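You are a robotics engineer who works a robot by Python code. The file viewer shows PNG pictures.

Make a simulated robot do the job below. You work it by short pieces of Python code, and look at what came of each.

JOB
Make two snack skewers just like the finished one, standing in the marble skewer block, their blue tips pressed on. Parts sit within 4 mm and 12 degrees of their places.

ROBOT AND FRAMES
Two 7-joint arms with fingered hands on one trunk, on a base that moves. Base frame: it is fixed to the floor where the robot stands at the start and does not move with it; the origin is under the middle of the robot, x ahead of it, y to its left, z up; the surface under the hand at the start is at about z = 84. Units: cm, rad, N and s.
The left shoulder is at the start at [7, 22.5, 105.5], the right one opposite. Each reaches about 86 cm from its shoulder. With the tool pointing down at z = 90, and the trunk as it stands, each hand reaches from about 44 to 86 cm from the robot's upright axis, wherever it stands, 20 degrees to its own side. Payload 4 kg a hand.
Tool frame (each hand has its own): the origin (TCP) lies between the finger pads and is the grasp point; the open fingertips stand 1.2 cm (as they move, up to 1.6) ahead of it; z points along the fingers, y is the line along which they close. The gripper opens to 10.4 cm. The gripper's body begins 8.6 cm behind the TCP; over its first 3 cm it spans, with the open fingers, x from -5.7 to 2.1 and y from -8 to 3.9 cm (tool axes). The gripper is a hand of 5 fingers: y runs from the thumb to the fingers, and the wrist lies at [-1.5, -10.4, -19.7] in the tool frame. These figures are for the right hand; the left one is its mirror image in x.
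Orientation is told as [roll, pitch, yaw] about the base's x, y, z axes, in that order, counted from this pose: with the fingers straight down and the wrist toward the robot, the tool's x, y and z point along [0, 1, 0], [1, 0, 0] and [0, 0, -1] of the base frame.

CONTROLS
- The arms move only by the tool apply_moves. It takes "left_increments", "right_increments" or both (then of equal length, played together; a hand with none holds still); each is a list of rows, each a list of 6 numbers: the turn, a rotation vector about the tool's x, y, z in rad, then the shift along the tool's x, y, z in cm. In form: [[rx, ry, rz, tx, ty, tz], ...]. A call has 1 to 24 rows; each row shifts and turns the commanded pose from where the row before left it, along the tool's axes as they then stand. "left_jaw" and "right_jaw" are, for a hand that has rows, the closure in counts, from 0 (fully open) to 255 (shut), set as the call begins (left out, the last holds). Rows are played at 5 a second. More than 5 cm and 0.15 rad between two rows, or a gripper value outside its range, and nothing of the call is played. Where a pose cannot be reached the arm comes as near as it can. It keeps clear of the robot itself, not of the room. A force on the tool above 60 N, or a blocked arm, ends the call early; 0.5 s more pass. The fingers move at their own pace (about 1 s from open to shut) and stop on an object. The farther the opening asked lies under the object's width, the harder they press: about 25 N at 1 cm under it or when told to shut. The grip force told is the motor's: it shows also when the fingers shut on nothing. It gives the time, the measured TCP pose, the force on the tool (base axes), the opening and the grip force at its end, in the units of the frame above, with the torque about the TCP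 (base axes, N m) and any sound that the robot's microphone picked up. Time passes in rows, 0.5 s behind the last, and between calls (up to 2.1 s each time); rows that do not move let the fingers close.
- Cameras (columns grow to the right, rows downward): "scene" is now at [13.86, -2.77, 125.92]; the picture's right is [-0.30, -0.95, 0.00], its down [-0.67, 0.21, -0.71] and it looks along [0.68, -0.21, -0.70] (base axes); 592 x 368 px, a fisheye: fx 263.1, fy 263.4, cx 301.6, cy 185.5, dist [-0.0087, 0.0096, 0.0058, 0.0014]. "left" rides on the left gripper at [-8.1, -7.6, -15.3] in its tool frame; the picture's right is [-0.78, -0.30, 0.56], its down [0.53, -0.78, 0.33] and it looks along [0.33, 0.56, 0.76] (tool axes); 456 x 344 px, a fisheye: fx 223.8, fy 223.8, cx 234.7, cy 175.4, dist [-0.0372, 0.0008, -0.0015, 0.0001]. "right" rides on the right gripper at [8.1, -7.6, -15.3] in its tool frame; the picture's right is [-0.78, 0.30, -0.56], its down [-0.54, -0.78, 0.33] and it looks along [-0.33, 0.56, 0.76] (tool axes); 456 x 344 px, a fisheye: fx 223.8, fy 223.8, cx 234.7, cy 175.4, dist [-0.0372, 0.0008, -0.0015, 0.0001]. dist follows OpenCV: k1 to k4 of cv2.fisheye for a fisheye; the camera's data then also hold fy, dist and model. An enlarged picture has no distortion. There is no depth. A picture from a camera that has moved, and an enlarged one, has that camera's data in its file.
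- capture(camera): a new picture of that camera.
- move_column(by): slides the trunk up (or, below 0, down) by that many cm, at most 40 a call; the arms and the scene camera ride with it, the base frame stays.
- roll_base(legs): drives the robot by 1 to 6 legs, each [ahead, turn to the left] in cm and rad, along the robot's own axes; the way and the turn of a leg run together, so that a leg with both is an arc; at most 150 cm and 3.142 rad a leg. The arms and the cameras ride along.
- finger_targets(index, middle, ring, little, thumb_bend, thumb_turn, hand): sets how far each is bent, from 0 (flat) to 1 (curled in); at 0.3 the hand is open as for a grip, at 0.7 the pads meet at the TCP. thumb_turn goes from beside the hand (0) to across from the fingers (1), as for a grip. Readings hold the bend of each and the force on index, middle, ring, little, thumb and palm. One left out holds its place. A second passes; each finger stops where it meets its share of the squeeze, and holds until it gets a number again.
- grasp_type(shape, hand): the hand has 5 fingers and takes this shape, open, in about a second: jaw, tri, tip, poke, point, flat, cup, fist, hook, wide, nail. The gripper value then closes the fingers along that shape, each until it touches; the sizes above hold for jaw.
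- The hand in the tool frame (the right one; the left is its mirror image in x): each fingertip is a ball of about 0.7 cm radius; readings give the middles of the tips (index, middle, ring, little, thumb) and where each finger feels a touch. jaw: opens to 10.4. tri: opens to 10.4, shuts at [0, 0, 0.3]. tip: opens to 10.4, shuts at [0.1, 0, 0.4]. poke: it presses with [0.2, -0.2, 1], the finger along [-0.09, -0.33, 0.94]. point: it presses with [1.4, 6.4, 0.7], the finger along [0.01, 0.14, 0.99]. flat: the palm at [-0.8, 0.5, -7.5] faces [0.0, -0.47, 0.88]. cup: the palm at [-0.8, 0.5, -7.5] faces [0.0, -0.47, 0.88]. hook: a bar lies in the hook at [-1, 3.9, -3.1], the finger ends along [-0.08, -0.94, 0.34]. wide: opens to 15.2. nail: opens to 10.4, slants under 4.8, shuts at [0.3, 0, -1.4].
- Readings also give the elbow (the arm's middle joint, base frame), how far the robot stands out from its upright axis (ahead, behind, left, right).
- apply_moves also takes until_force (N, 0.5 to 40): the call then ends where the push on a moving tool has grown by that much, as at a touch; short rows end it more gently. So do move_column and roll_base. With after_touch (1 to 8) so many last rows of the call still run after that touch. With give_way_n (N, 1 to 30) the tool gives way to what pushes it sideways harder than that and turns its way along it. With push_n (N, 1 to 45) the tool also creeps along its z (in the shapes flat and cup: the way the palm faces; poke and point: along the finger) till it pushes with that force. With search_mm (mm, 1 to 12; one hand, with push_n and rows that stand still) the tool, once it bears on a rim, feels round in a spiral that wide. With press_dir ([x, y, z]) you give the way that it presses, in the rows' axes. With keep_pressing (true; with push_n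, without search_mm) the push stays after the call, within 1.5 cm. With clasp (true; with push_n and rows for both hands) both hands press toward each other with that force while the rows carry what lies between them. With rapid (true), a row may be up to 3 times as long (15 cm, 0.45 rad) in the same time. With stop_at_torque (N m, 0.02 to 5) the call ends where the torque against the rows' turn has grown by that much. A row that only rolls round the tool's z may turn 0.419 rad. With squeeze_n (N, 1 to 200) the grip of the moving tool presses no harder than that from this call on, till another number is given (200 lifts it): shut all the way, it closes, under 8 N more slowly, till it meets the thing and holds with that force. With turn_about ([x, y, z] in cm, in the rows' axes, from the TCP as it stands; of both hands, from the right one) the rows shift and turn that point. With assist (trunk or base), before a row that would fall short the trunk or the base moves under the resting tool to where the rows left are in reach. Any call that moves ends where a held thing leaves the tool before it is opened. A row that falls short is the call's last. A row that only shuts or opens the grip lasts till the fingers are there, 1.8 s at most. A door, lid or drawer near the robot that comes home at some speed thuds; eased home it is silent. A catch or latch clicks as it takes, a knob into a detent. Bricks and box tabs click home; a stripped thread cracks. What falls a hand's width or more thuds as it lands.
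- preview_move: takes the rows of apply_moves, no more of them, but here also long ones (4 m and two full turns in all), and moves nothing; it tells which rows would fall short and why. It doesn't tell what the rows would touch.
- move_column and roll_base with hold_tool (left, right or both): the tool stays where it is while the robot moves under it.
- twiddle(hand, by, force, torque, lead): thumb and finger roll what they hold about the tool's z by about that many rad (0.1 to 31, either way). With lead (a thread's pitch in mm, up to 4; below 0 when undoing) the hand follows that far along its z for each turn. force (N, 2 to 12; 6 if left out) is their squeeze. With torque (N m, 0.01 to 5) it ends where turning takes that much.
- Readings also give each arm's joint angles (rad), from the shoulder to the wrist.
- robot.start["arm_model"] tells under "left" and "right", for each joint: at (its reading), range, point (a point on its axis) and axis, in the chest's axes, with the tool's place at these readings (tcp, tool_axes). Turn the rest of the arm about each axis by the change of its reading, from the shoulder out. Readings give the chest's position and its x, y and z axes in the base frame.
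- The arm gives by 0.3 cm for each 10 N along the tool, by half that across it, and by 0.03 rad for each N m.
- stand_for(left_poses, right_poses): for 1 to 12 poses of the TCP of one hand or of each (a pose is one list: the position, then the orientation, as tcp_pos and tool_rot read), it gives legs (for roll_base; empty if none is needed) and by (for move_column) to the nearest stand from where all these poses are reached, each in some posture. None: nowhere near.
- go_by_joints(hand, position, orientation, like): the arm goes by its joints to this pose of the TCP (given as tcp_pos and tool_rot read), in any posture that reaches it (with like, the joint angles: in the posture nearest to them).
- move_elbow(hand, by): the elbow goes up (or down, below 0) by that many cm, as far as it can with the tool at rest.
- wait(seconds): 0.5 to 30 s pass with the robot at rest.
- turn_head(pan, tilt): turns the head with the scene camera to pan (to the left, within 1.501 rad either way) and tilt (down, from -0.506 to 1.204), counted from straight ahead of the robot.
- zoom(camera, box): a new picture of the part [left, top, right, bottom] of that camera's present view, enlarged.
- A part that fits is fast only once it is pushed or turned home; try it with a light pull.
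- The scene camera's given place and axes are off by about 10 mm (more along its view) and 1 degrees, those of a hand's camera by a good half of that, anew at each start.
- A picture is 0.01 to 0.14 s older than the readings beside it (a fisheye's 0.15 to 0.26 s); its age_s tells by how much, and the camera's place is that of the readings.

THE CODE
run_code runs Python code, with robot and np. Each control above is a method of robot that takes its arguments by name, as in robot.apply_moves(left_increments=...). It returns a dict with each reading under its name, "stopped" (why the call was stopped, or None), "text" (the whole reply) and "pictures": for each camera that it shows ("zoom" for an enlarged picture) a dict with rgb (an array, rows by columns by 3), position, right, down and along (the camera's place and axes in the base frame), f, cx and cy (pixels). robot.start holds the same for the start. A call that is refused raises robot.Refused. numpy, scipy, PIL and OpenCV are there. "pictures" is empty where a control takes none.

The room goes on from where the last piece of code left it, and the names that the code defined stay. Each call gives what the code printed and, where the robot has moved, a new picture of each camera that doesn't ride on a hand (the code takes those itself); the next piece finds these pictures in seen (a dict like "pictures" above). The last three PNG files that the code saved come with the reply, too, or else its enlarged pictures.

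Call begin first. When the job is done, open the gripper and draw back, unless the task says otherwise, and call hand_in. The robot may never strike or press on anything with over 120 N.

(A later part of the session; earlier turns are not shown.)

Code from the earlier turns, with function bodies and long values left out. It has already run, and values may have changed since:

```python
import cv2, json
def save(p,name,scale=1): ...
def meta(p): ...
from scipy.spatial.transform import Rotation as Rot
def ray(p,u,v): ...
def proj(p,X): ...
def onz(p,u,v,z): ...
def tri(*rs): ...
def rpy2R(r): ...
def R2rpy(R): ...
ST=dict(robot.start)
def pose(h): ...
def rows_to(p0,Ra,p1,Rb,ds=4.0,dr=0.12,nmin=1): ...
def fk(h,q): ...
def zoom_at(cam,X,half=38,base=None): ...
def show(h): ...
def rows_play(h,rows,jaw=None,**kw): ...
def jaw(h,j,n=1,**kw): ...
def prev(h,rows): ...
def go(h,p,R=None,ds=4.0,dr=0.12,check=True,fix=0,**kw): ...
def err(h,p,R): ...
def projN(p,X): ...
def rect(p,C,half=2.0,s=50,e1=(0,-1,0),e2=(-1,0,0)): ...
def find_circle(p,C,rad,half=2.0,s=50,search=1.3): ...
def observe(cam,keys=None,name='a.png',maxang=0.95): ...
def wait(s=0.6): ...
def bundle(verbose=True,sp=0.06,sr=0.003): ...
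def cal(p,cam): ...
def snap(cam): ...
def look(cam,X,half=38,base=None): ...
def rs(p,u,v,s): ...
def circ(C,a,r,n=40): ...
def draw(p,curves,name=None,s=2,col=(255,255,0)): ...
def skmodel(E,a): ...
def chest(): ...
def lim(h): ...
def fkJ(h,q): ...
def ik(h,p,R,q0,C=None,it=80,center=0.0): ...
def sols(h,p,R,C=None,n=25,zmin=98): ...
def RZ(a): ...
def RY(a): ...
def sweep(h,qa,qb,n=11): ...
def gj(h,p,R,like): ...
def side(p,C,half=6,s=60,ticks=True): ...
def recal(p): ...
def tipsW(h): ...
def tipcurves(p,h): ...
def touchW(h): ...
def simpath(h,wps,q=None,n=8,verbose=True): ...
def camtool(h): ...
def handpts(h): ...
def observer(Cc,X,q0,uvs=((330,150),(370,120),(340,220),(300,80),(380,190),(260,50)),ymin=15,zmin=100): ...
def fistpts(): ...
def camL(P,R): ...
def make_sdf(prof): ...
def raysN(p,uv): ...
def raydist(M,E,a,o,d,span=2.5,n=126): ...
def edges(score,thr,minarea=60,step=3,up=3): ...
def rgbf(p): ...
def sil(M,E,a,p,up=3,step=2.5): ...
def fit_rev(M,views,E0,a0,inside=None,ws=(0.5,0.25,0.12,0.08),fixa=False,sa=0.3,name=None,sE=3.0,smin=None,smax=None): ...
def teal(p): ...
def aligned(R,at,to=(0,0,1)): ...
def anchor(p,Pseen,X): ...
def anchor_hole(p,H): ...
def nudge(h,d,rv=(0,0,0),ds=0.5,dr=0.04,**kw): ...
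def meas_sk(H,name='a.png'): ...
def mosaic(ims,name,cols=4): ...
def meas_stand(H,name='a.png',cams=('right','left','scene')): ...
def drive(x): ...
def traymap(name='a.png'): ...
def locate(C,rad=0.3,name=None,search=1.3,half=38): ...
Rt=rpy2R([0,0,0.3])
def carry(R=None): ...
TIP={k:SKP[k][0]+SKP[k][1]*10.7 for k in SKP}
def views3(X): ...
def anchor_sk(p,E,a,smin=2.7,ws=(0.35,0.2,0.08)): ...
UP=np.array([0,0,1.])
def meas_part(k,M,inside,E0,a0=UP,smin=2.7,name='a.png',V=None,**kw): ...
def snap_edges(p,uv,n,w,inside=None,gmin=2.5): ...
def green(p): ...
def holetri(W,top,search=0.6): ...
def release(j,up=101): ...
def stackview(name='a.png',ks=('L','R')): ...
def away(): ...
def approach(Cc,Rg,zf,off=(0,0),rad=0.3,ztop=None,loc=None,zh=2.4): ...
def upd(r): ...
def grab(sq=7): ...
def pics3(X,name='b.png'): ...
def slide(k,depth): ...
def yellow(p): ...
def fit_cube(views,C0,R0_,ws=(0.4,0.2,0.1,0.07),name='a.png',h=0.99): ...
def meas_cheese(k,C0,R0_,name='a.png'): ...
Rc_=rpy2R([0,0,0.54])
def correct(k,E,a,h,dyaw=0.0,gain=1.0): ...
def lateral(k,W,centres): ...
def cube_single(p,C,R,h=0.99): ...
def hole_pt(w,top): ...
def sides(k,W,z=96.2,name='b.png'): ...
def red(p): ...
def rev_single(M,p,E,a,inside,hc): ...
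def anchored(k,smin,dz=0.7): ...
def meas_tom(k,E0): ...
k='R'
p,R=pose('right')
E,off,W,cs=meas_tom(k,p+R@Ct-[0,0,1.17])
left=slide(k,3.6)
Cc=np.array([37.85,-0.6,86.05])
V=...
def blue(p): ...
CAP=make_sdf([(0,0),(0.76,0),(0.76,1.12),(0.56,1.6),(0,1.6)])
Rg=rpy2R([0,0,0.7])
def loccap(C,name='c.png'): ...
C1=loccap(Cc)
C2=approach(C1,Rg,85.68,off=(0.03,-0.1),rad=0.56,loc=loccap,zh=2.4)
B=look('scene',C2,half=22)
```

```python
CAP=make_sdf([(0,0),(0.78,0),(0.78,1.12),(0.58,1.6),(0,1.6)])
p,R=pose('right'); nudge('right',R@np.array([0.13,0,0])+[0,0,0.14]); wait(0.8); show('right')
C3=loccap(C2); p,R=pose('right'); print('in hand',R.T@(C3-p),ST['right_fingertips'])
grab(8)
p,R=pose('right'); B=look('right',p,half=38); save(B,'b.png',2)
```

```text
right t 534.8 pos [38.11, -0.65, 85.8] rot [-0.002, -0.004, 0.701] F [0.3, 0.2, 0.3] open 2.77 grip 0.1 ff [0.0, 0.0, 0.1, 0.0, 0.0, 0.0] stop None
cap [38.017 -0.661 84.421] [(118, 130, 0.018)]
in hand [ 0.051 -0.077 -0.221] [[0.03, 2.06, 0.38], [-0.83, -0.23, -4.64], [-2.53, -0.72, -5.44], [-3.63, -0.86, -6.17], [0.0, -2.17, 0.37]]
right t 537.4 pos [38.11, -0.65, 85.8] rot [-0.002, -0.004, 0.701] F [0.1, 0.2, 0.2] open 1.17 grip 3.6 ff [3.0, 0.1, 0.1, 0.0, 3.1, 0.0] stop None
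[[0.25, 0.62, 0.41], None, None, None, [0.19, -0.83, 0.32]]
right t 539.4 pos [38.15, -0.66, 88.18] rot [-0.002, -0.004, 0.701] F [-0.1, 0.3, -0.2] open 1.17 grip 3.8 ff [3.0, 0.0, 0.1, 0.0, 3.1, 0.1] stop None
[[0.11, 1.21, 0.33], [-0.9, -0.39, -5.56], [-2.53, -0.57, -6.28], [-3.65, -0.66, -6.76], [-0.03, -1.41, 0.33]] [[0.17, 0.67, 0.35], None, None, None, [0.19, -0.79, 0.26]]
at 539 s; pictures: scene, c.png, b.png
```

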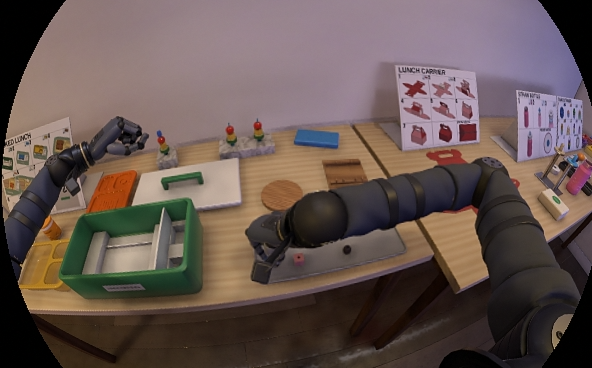

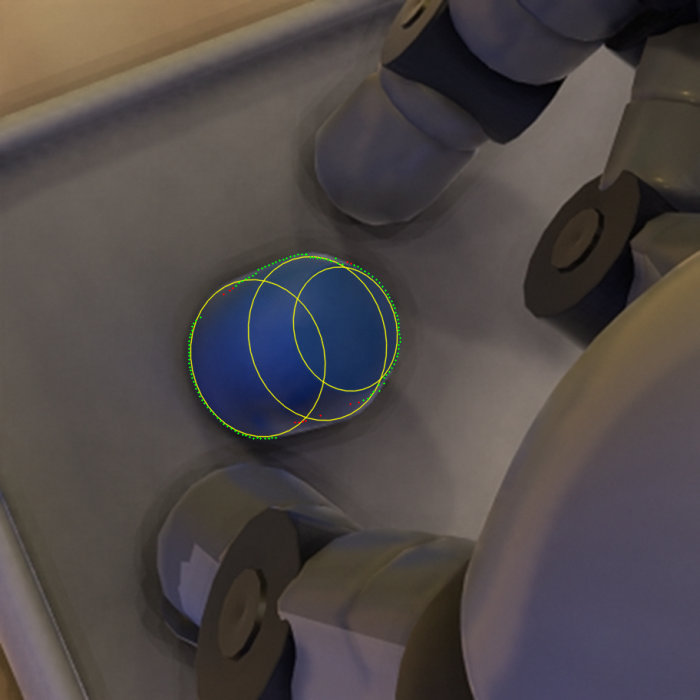

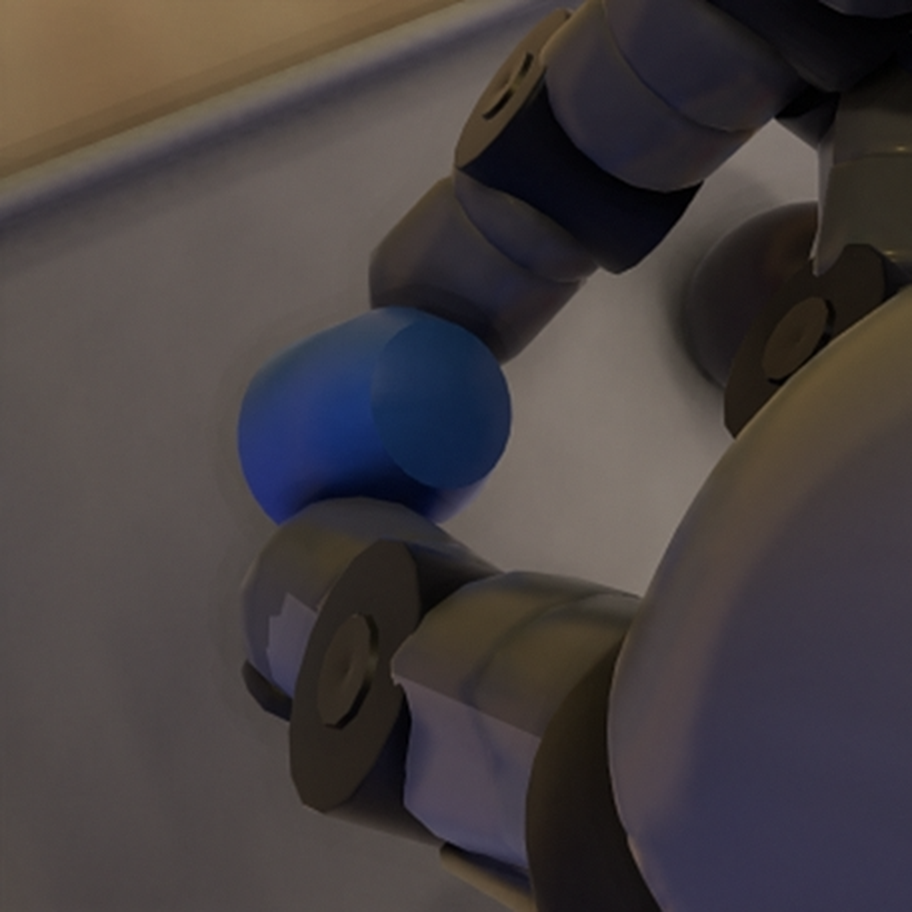

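```python
carry(Rc_); print(ST['right_touch'])
go('right',[76,-2,112],Rot.from_rotvec(np.array([0.86,0.5,0])*0.35).as_matrix()@Rc_,ds=2.5,dr=0.06); wait(1.2); show('right')
p,R=pose('right'); B=look('left',p,half=20); save(B,'a.png',1.5)
B=look('right',p,half=38); save(B,'b.png',1.5)
```

```text
drive None [11.67, 0.06, -0.005] [11.89, 0.03, 113.44]
right t 544.7 pos [73.59, -10.05, 103.08] rot [0.0, 0.0, 0.537] F [-0.4, 0.3, 0.2] open 1.16 grip 3.0 ff [2.9, 0.0, 0.1, 0.0, 3.0, 0.0] stop None
[[0.22, 0.75, 0.42], None, None, None, [0.15, -0.78, 0.15]]
right t 547.6 pos [76.03, -1.98, 112.06] rot [0.343, -0.004, 0.538] F [-0.3, 0.7, -0.6] open 1.16 grip 4.1 ff [2.9, 0.1, 0.0, 0.0, 2.9, 0.1] stop None
at 548 s; pictures: scene, a.png, b.png
```

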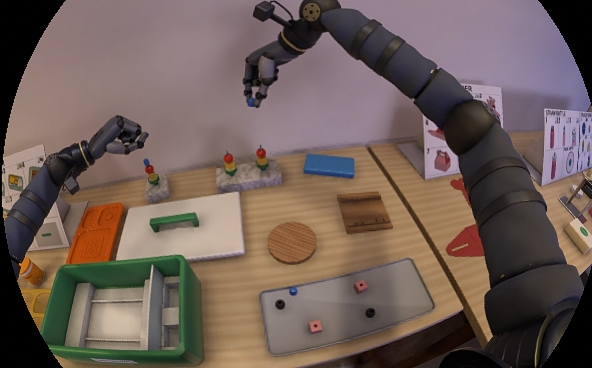

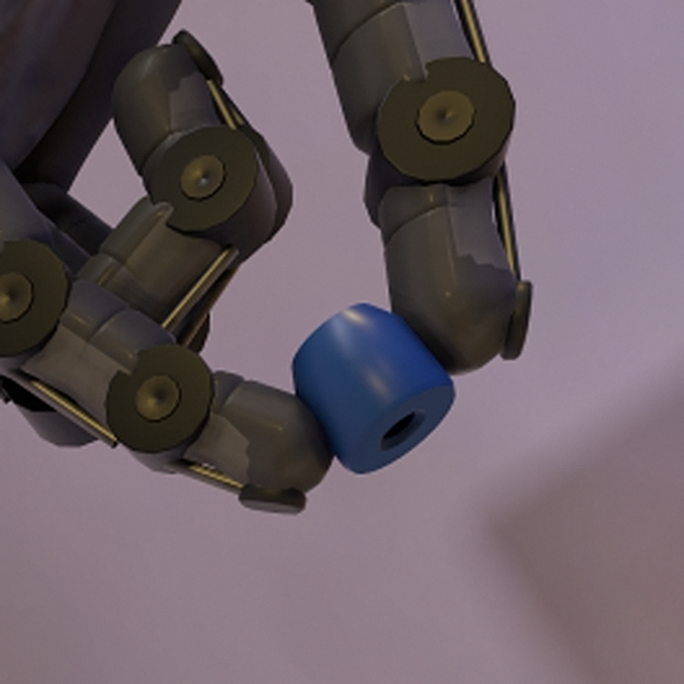

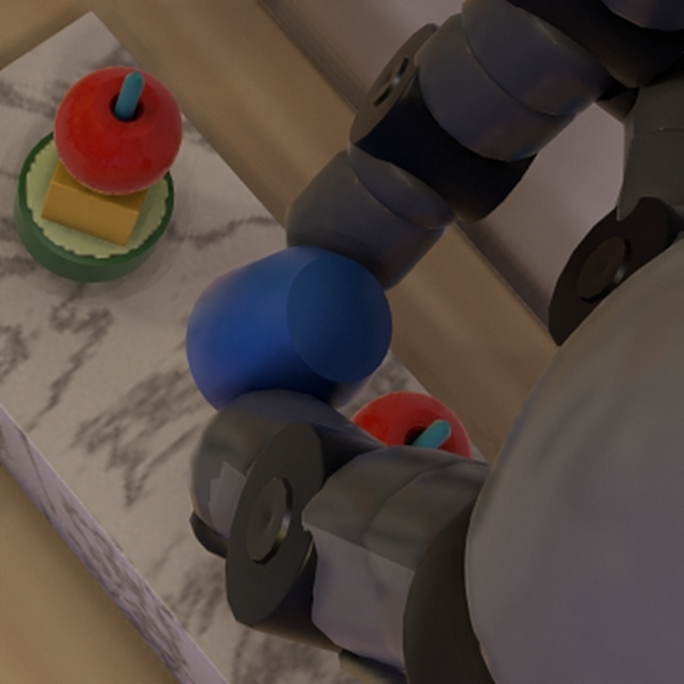

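```python
Rk=rpy2R([0,0,0.8]); k='L'; Et=np.array([0.2,-0.08,1.3]); at=np.array([0,0,-1.])
go('right',TIP[k]+[-5,-3,6],Rk,ds=3,dr=0.08); go('right',TIP[k]+[0,0,1.2]-Rk@Et,Rk,ds=1.5); wait(1.2); show('right')
def views3(X): return [look('right',X+[0,0,-0.5],half=42),look('left',X+[0,0,-1.2],half=30),look('scene',X+[0,0,-1.2],half=18)]
def meas_cap(k,E0,a0,sa=0.1):
    W=anchored(k,9.5,dz=1.5); E,a,q=fit_rev(CAP,W,E0,a0,blue,sa=sa,name='a.png'); print('bottom - tip',E-TIP[k],'axis',a,q)
    cs=[rev_single(CAP,w,E,a,blue,0.0) for w in W]; off=lateral(k,W,cs)
    sides(k,W,96.5); return E,a,off,W
p,R=pose('right'); E,a,off,W=meas_cap(k,p+R@Et,R@at); print(R.T@(E-p),R.T@a)
```

```text
right t 551.7 pos [83.23, 6.19, 98.18] rot [0.01, -0.004, 0.797] F [0.4, 0.1, 0.1] open 1.18 grip 3.4 ff [2.8, 0.1, 0.0, 0.1, 2.8, 0.0] stop None
  anchor right [ 0.028 -0.065] 28
  anchor left [0.104 0.298] 37
  anchor scene [0.033 0.006] 30
bottom - tip [-0.02   0.043  1.309] axis [-0.066  0.095  0.993] [(50, 69, -0.01), (71, 77, -0.0), (50, 60, 0.014)]
  lateral [-0.065  0.003 -0.068] -> [-0.055  0.063] res [ 0.003 -0.    -0.001]
[ 0.144 -0.082  1.185] [ 0.124  0.026 -0.992]
at 552 s; pictures: scene, a.png, b.png
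```

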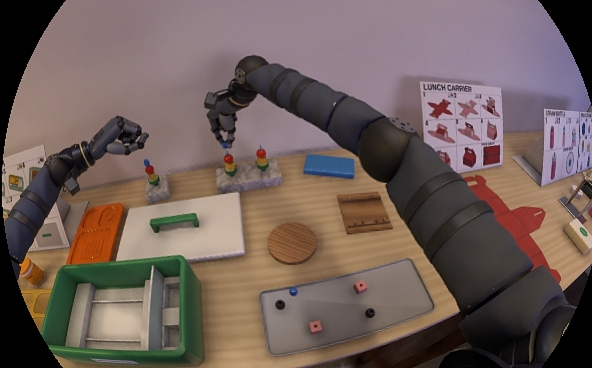

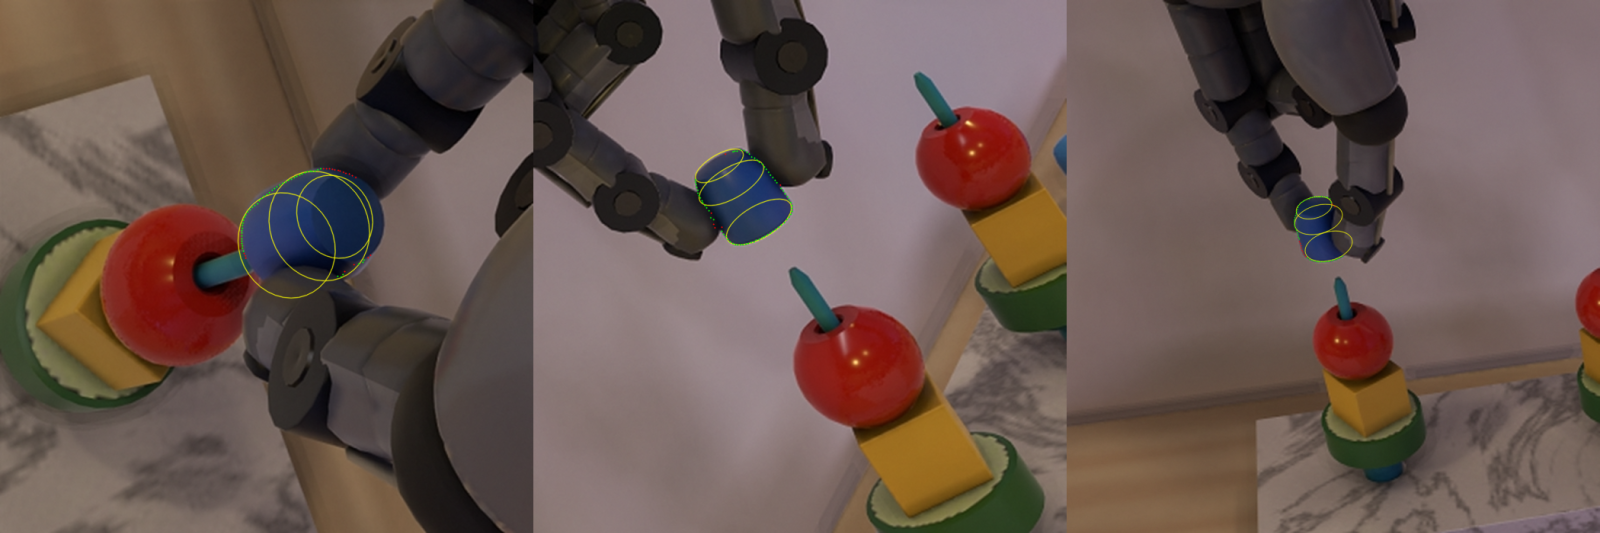

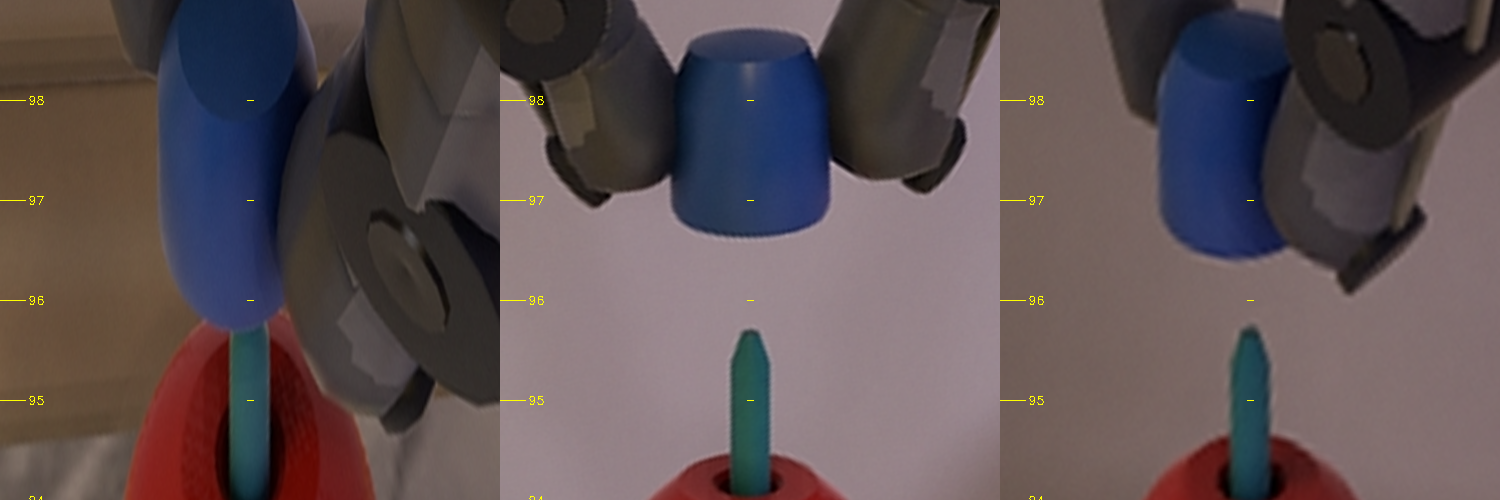

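```python
CAP=make_sdf([(0,0),(0.785,0),(0.785,1.05),(0.58,1.6),(0,1.6)])
def cap_off(k,W,E0):
    E,a,q=fit_rev(CAP,W[1:],E0,UP,blue,fixa=True,name='a.png'); print('bottom - tip',E-TIP[k],q)
    cs=[rev_single(CAP,w,E,UP,blue,0.8) for w in W]; return E,lateral(k,W,cs)
E,off=cap_off(k,W,E); Et=R.T@(E-p)
nudge('right',np.r_[-off,-(E-TIP[k])[2]+0.5],ds=0.3); wait(1.0); show('right')
p,R=pose('right'); W=anchored(k,9.5,dz=1.2); E,off=cap_off(k,W,p+R@Et); sides(k,W,96.0)
```

```text
bottom - tip [-0.098  0.132  1.291] [(85, 89, 0.001), (57, 62, 0.003)]
  lateral [-0.125 -0.    -0.142] -> [-0.104  0.128] res [-0.002  0.     0.001]
right t 553.6 pos [83.38, 6.04, 97.38] rot [0.01, -0.004, 0.797] F [0.8, 0.0, -0.4] open 1.18 grip 3.4 ff [2.7, 0.0, 0.1, 0.0, 2.8, 0.0] stop None
  anchor right [-0.035  0.057] 15
  anchor left [0.093 0.324] 37
  anchor scene [0.026 0.008] 31
bottom - tip [0.028 0.014 0.576] [(86, 90, 0.003), (55, 61, 0.002)]
  lateral [-0.012 -0.025 -0.012] -> [0.02  0.014] res [-0.002  0.     0.001]
at 554 s; pictures: scene, a.png, b.png
```

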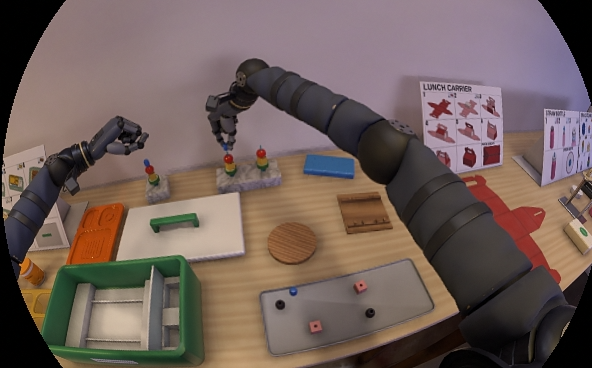

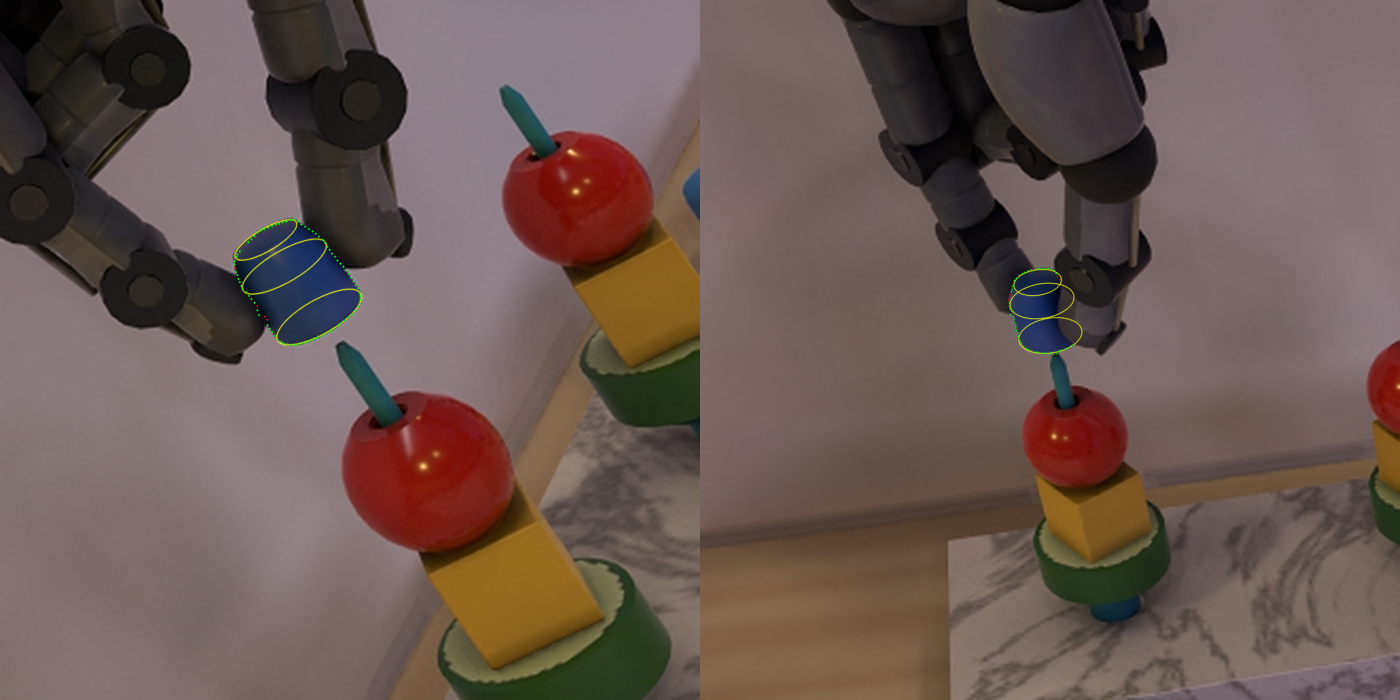

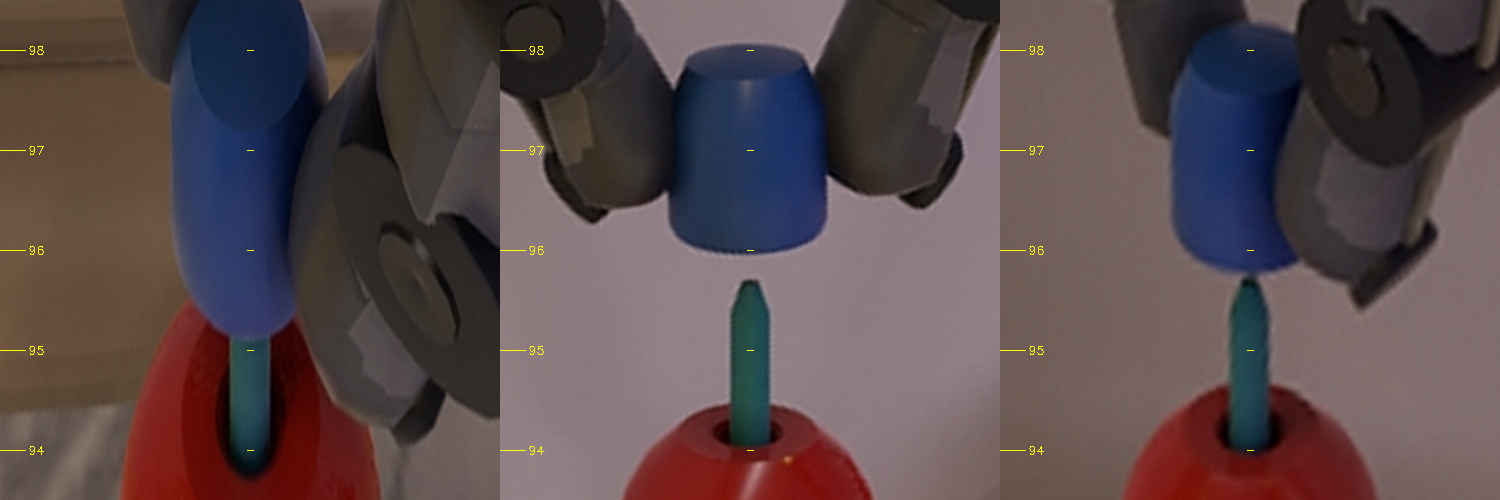

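```python
Et=R.T@(E-p); z0=p[2]
r=nudge('right',[-0.01,-0.01,-1.45],ds=0.08,until_force=2.0); print([l for l in r['text'].split('\n') if 'sound' in l or 'heard' in l or 'click' in l]); wait(0.8); show('right'); print(ST['right_mean force'],ST['right_touch'],ST['right_tcp_pos'][2]-z0)
p,R=pose('right'); W=views3(TIP[k]+[0,0,0.8]); sides(k,W,95.5)
```

```text
STOPPED stopped in row 16 (right hand): the force on the tool changed by as much as was asked; the commanded pose now lies on the row's line, as far along as the tool got
[]
right t 558.0 pos [83.38, 6.18, 96.49] rot [0.01, -0.004, 0.797] F [0.2, 0.8, -0.8] open 1.22 grip 6.0 ff [4.4, 0.1, 0.0, 0.0, 4.4, 0.0] stop None
[-0.06, -0.16, -0.11] [[0.21, 0.73, 0.34], None, None, None, [0.16, -0.78, 0.08]] -0.8900000000000006
at 558 s; pictures: scene, b.png
```

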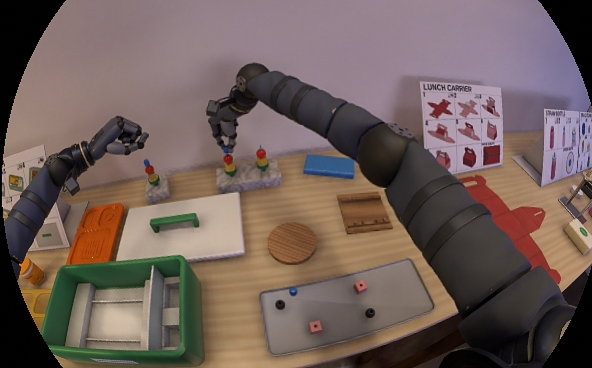

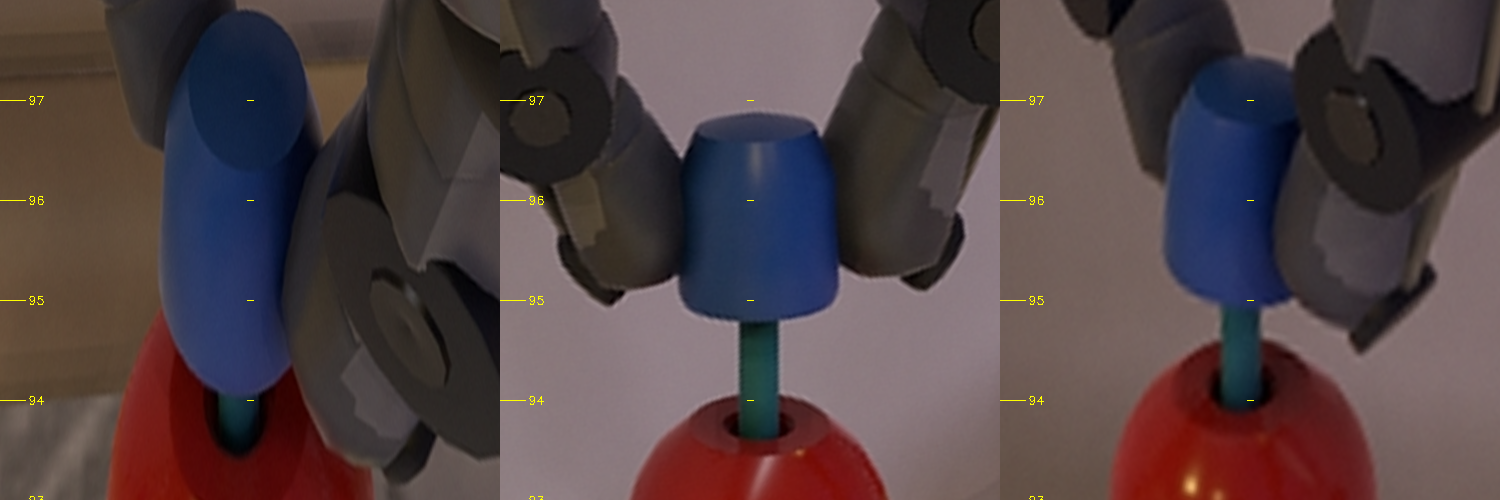

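```python
def extra(r): return [l for l in r['text'].split('\n') if not l.startswith(('left_','right_','time_s','trunk','robot x','stands','chest','head','right joints'))]
r=jaw('right',255,n=3,squeeze_n=15); show('right'); print(ST['right_touch'])
r=nudge('right',[0,0,-0.9],ds=0.06,until_force=10); print(extra(r)); show('right'); wait(0.8); show('right'); print(ST['right_mean force'],ST['right_touch'],ST['right_tcp_pos'][2]-z0)
W=views3(TIP[k]+[0,0,0.8]); sides(k,W,95.5)
```

```text
right t 558.8 pos [83.36, 6.05, 96.44] rot [0.01, -0.004, 0.797] F [0.2, 0.1, 0.3] open 1.0 grip 6.4 ff [5.0, 0.0, 0.1, 0.0, 5.0, 0.1] stop None
[[0.23, 0.69, 0.2], None, None, None, [0.17, -0.79, 0.08]]
[]
right t 562.5 pos [83.36, 6.14, 95.5] rot [0.007, -0.002, 0.806] F [2.0, -0.3, 0.8] open 0.8 grip 0.1 ff [0.0, 0.1, 0.1, 0.0, 0.1, 0.1] stop None
right t 563.4 pos [83.34, 6.19, 95.52] rot [0.008, -0.004, 0.806] F [-0.2, -0.3, -0.8] open 0.02 grip 9.9 ff [0.1, 0.0, 0.0, 0.0, 0.1, 0.1] stop None
[0.44, -0.19, 0.1] None -1.8599999999999994
at 564 s; pictures: scene, b.png
```

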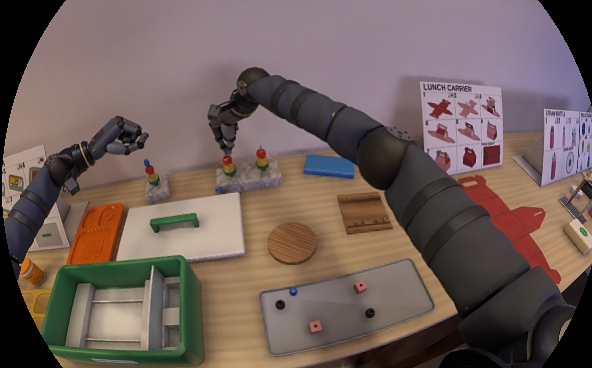

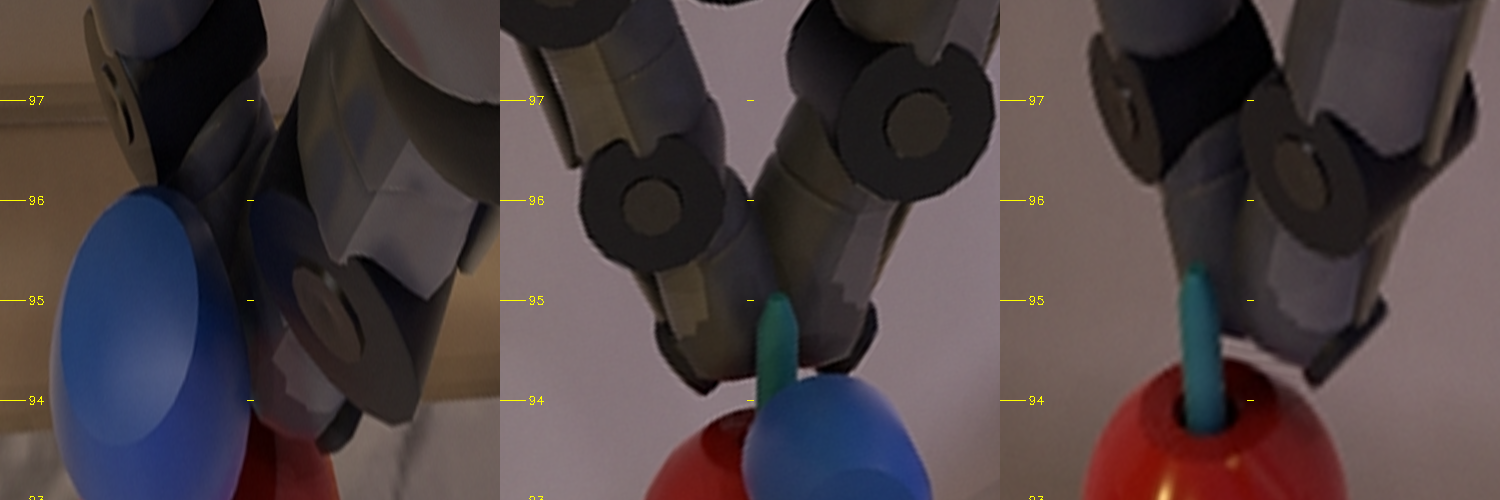

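```python
p,R=pose('right'); r=nudge('right',-R[:,0]*0.7+[0,0,0.7],ds=0.2); print(extra(r))
r=nudge('right',[0,0,5],ds=1.0); print(extra(r)); jaw('right',188)
go('right',[76,-6,104],Rt,ds=3); r=wait(2.0); print(extra(r))
B=look('scene',[82,6,88],half=45); save(B,'a.png',1.6)
B=look('left',[82,6,88],half=65); save(B,'b.png',2)
stackview('c.png')
```

```text
STOPPED stopped in row 1 (right hand): the held thing left the tool; the commanded pose is now the measured one
['stopped in row 1 (right hand): the held thing left the tool; the commanded pose is now the measured one']
[]
[]
at 571 s; pictures: scene, a.png, b.png, c.png
```

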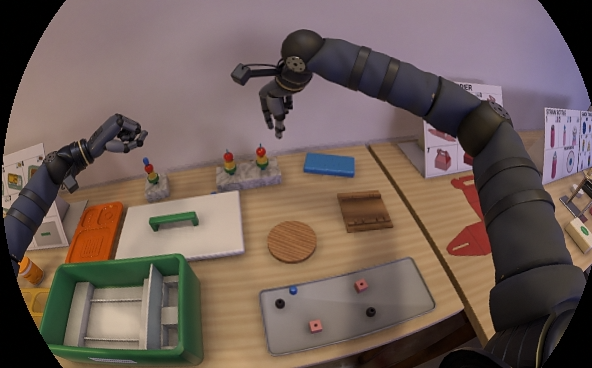

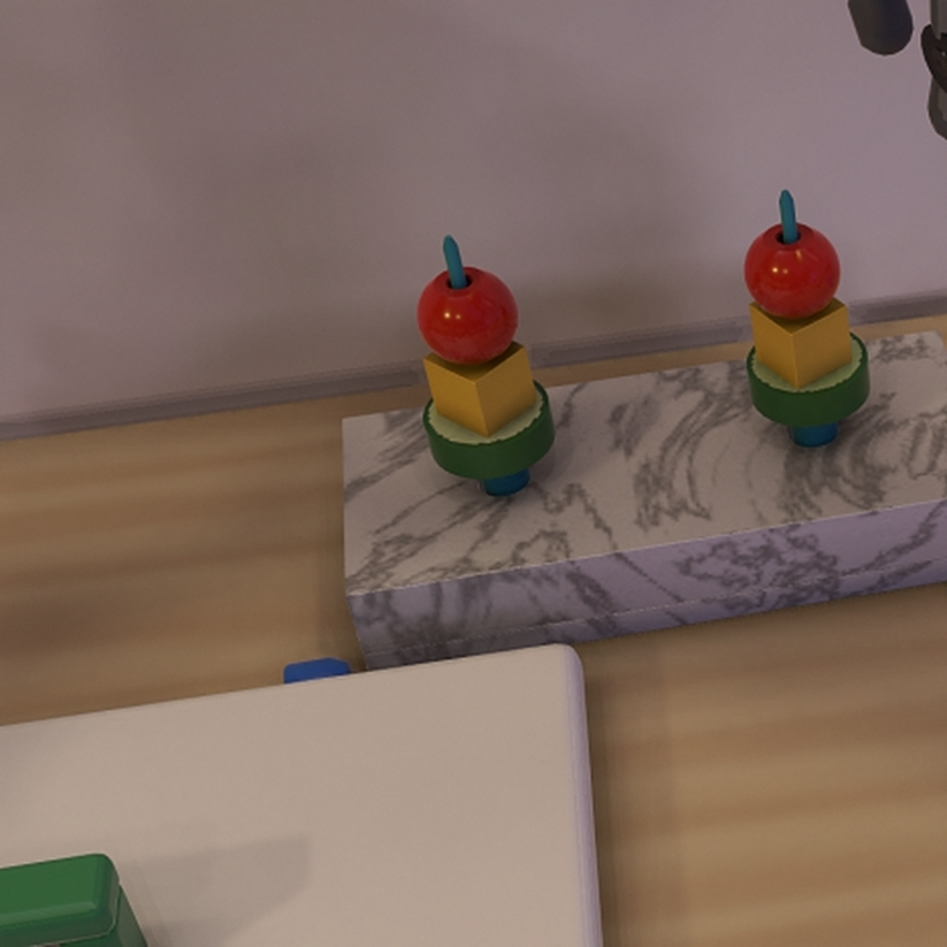

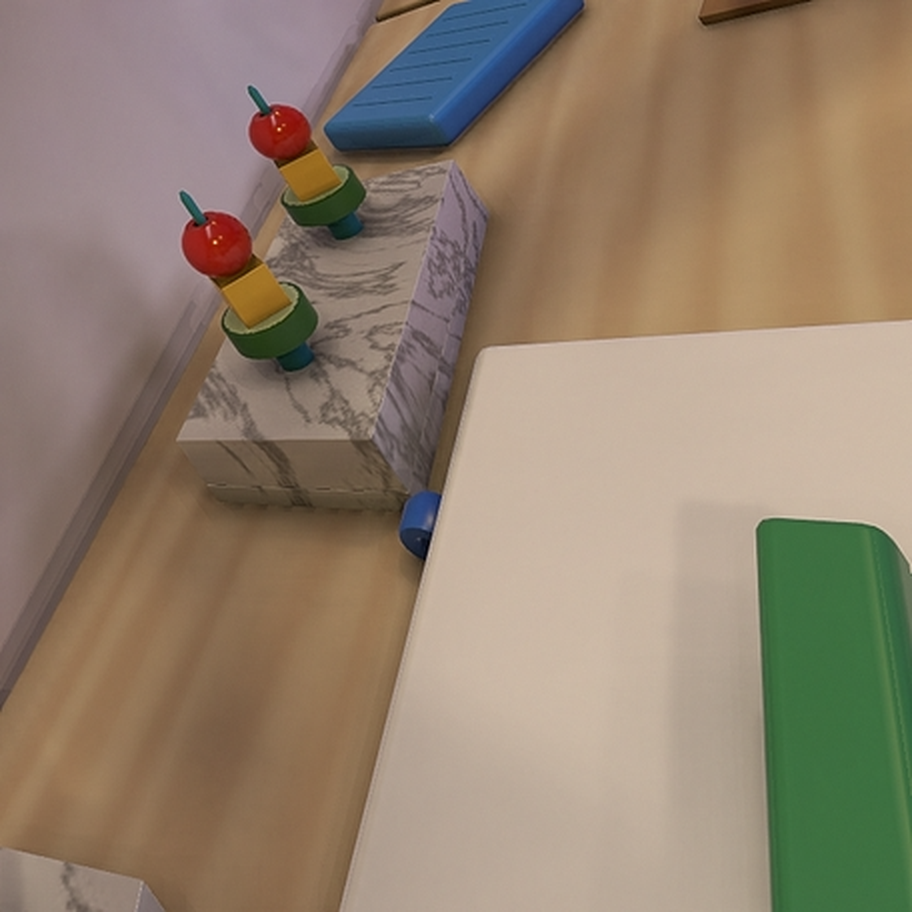

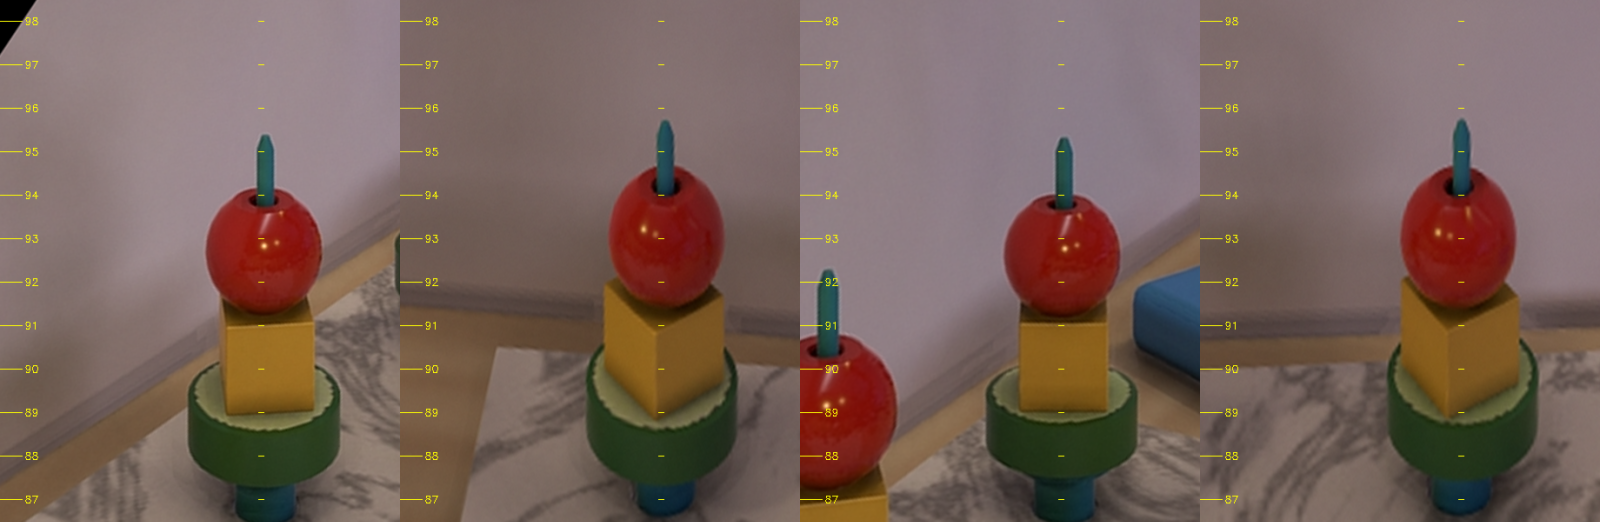

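```python
drive(-4)
Cc=np.array([46.85,-4.6,86.02]); Rg=rpy2R([0,0,np.pi/2]); jaw('right',194); print(ST['right_opening'])
go('right',[47,-6,97],Rg,ds=3); go('right',[Cc[0],Cc[1],90.5],Rg,ds=1.5); wait(1.0); show('right'); print(ST['right_joint angles'],ST['right_elbow'])
C1=loccap(Cc)
C2=approach(C1,Rg,85.8,off=(0.0,-0.1),rad=0.58,loc=loccap,zh=2.4)
B=look('scene',C2,half=22); save(B,'b.png',1.2)
C3=loccap(C2); p,R=pose('right'); print('in hand',R.T@(C3-p),ST['right_fingertips'])
```

```text
drive None [-3.96, 0.05, -0.001] [-3.92, 0.04, 113.0]
2.54
right t 578.5 pos [46.9, -4.54, 90.4] rot [0.004, 0.002, 1.566] F [0.3, -0.3, 0.1] open 2.65 grip 0.1 ff [0.0, 0.0, 0.1, 0.0, 0.0, 0.0] stop None
[1.374, 0.628, -1.389, 1.674, 1.775, -1.108, -0.614] [30.85, -40.6, 107.55]
cap [47.137 -4.673 84.42 ] [(115, 122, 0.01)]
cap [47.116 -4.566 84.42 ] [(121, 132, 0.012)]
seen [47.116 -4.566 86.02 ] shift [-0.021  0.108  0.   ]
right t 585.4 pos [47.11, -4.39, 85.73] rot [-0.006, 0.003, 1.567] F [-0.2, 0.1, -0.5] open 2.65 grip 0.1 ff [0.1, 0.1, 0.1, 0.0, 0.0, 0.0] stop None
[0.04, -0.1, -0.08] None
cap [47.11  -4.586 84.421] [(130, 150, 0.016)]
in hand [-0.002 -0.197 -0.29 ] [[0.0, 1.99, 0.38], [-0.87, -0.43, -4.71], [-2.52, -0.66, -5.52], [-3.57, -0.78, -6.18], [0.03, -2.05, 0.26]]
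at 585 s; pictures: scene, a.png, b.png, c.png
```

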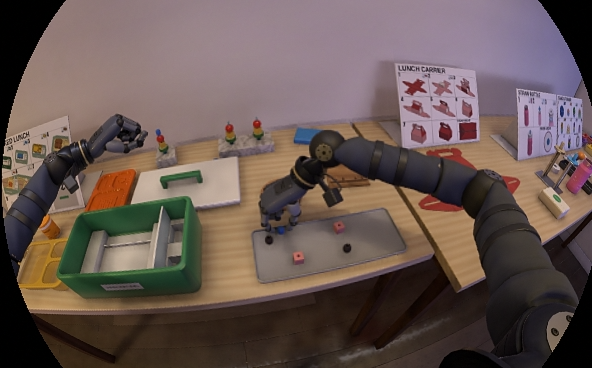

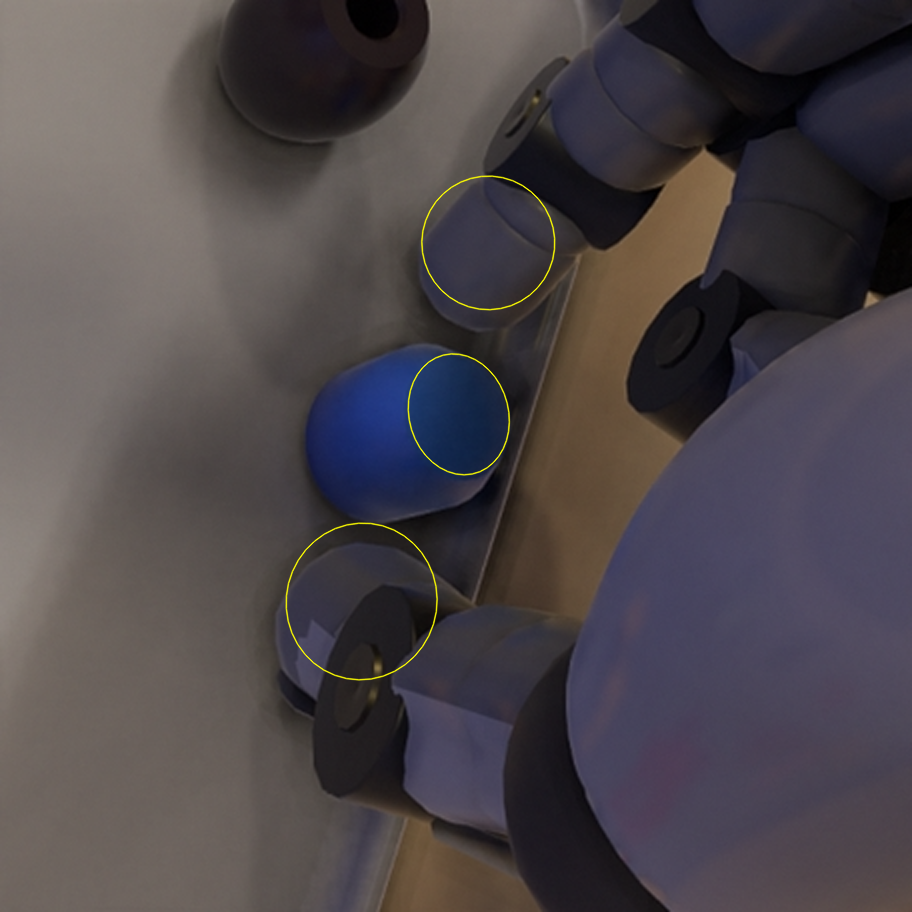

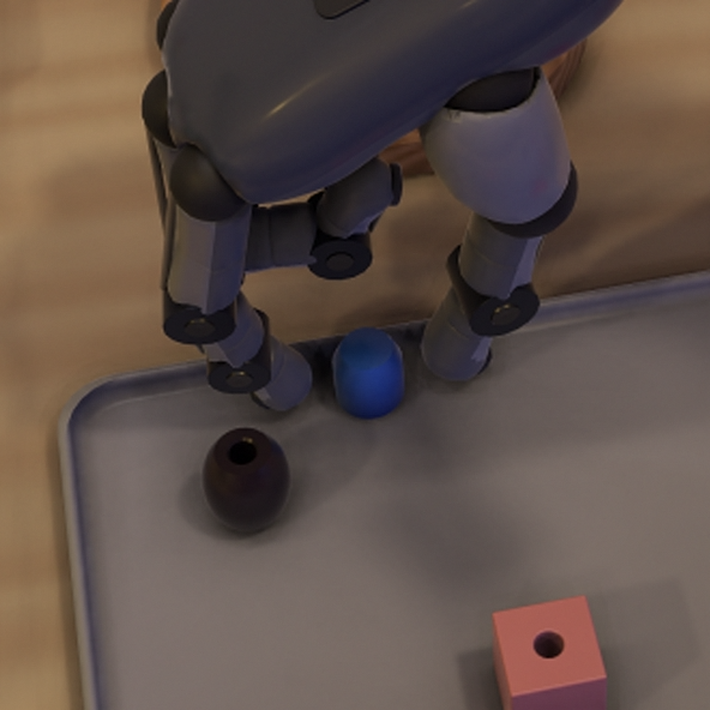

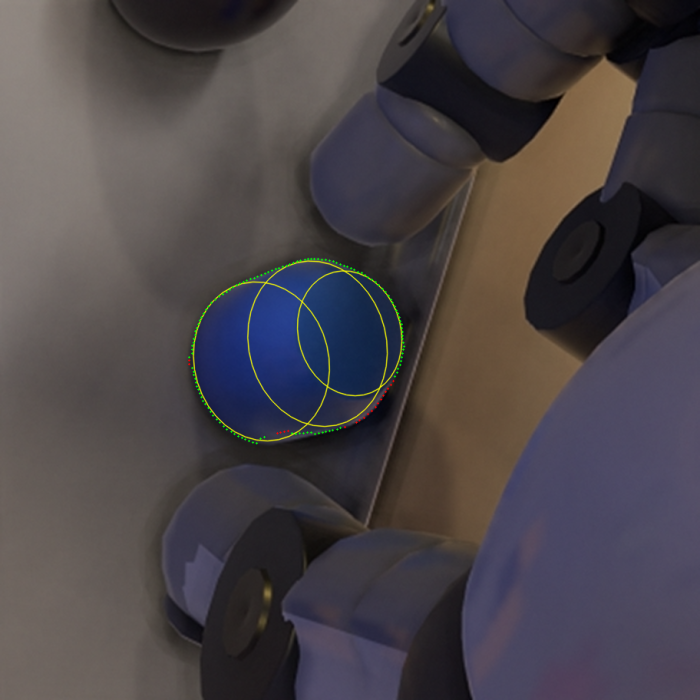

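```python
nudge('right',[0,-0.06,0]); zg=ST['right_tcp_pos'][2]
grab(5)
Rg=rpy2R([0,0,1.0]); go('right',[42.5,-12,88.2],Rg,ds=1.0,dr=0.06); wait(0.5)
p,R=pose('right'); nudge('right',[0,0,zg+0.5-p[2]],ds=0.4)
r=nudge('right',[0,0,-0.55],ds=0.08,until_force=1.8); wait(0.6); show('right'); print(ST['right_mean force'],ST['right_touch'])
jaw('right',190,n=3); nudge('right',[0,0,4],ds=0.6)
upd(robot.grasp_type(shape='tri',hand='right')); jaw('right',196); wait(1.0); print(ST['right_opening'],ST['right_fingertips'])
C1=loccap(np.array([42.5,-12,86.02]))
```

```text
right t 588.1 pos [47.2, -4.55, 85.71] rot [-0.006, 0.003, 1.567] F [-0.5, 0.3, 0.7] open 1.38 grip 5.2 ff [4.5, 0.1, 0.0, 0.1, 4.6, 0.0] stop None
[[0.19, 0.79, 0.42], None, None, None, [-0.03, -0.72, 0.37]]
right t 590.0 pos [47.28, -4.52, 88.31] rot [-0.006, 0.003, 1.567] F [-0.4, 0.3, 0.2] open 1.38 grip 5.1 ff [4.5, 0.0, 0.1, 0.1, 4.6, 0.1] stop None
[[0.05, 1.29, 0.37], [-0.81, -0.26, -5.74], [-2.47, -0.56, -6.34], [-3.67, -0.63, -6.86], [-0.02, -1.27, 0.29]] [[0.18, 0.82, 0.24], None, None, None, [0.03, -0.71, 0.26]]
right t 596.5 pos [42.57, -12.13, 85.94] rot [0.004, 0.003, 1.001] F [-0.1, 0.8, 0.1] open 1.36 grip 5.3 ff [4.5, 0.1, 0.1, 0.0, 4.7, 0.1] stop None
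[0.11, 0.21, 0.44] [[0.33, 0.82, 0.29], None, None, None, [0.1, -0.78, 0.33]]
2.33 [[0.87, 1.85, 0.41], [-0.92, 1.9, 0.45], [-2.47, -0.75, -5.47], [-3.56, -0.8, -6.22], [-0.05, -1.98, 0.32]]
cap [ 42.446 -12.144  84.42 ] [(126, 126, 0.011)]
at 604 s; pictures: scene, c.png
```

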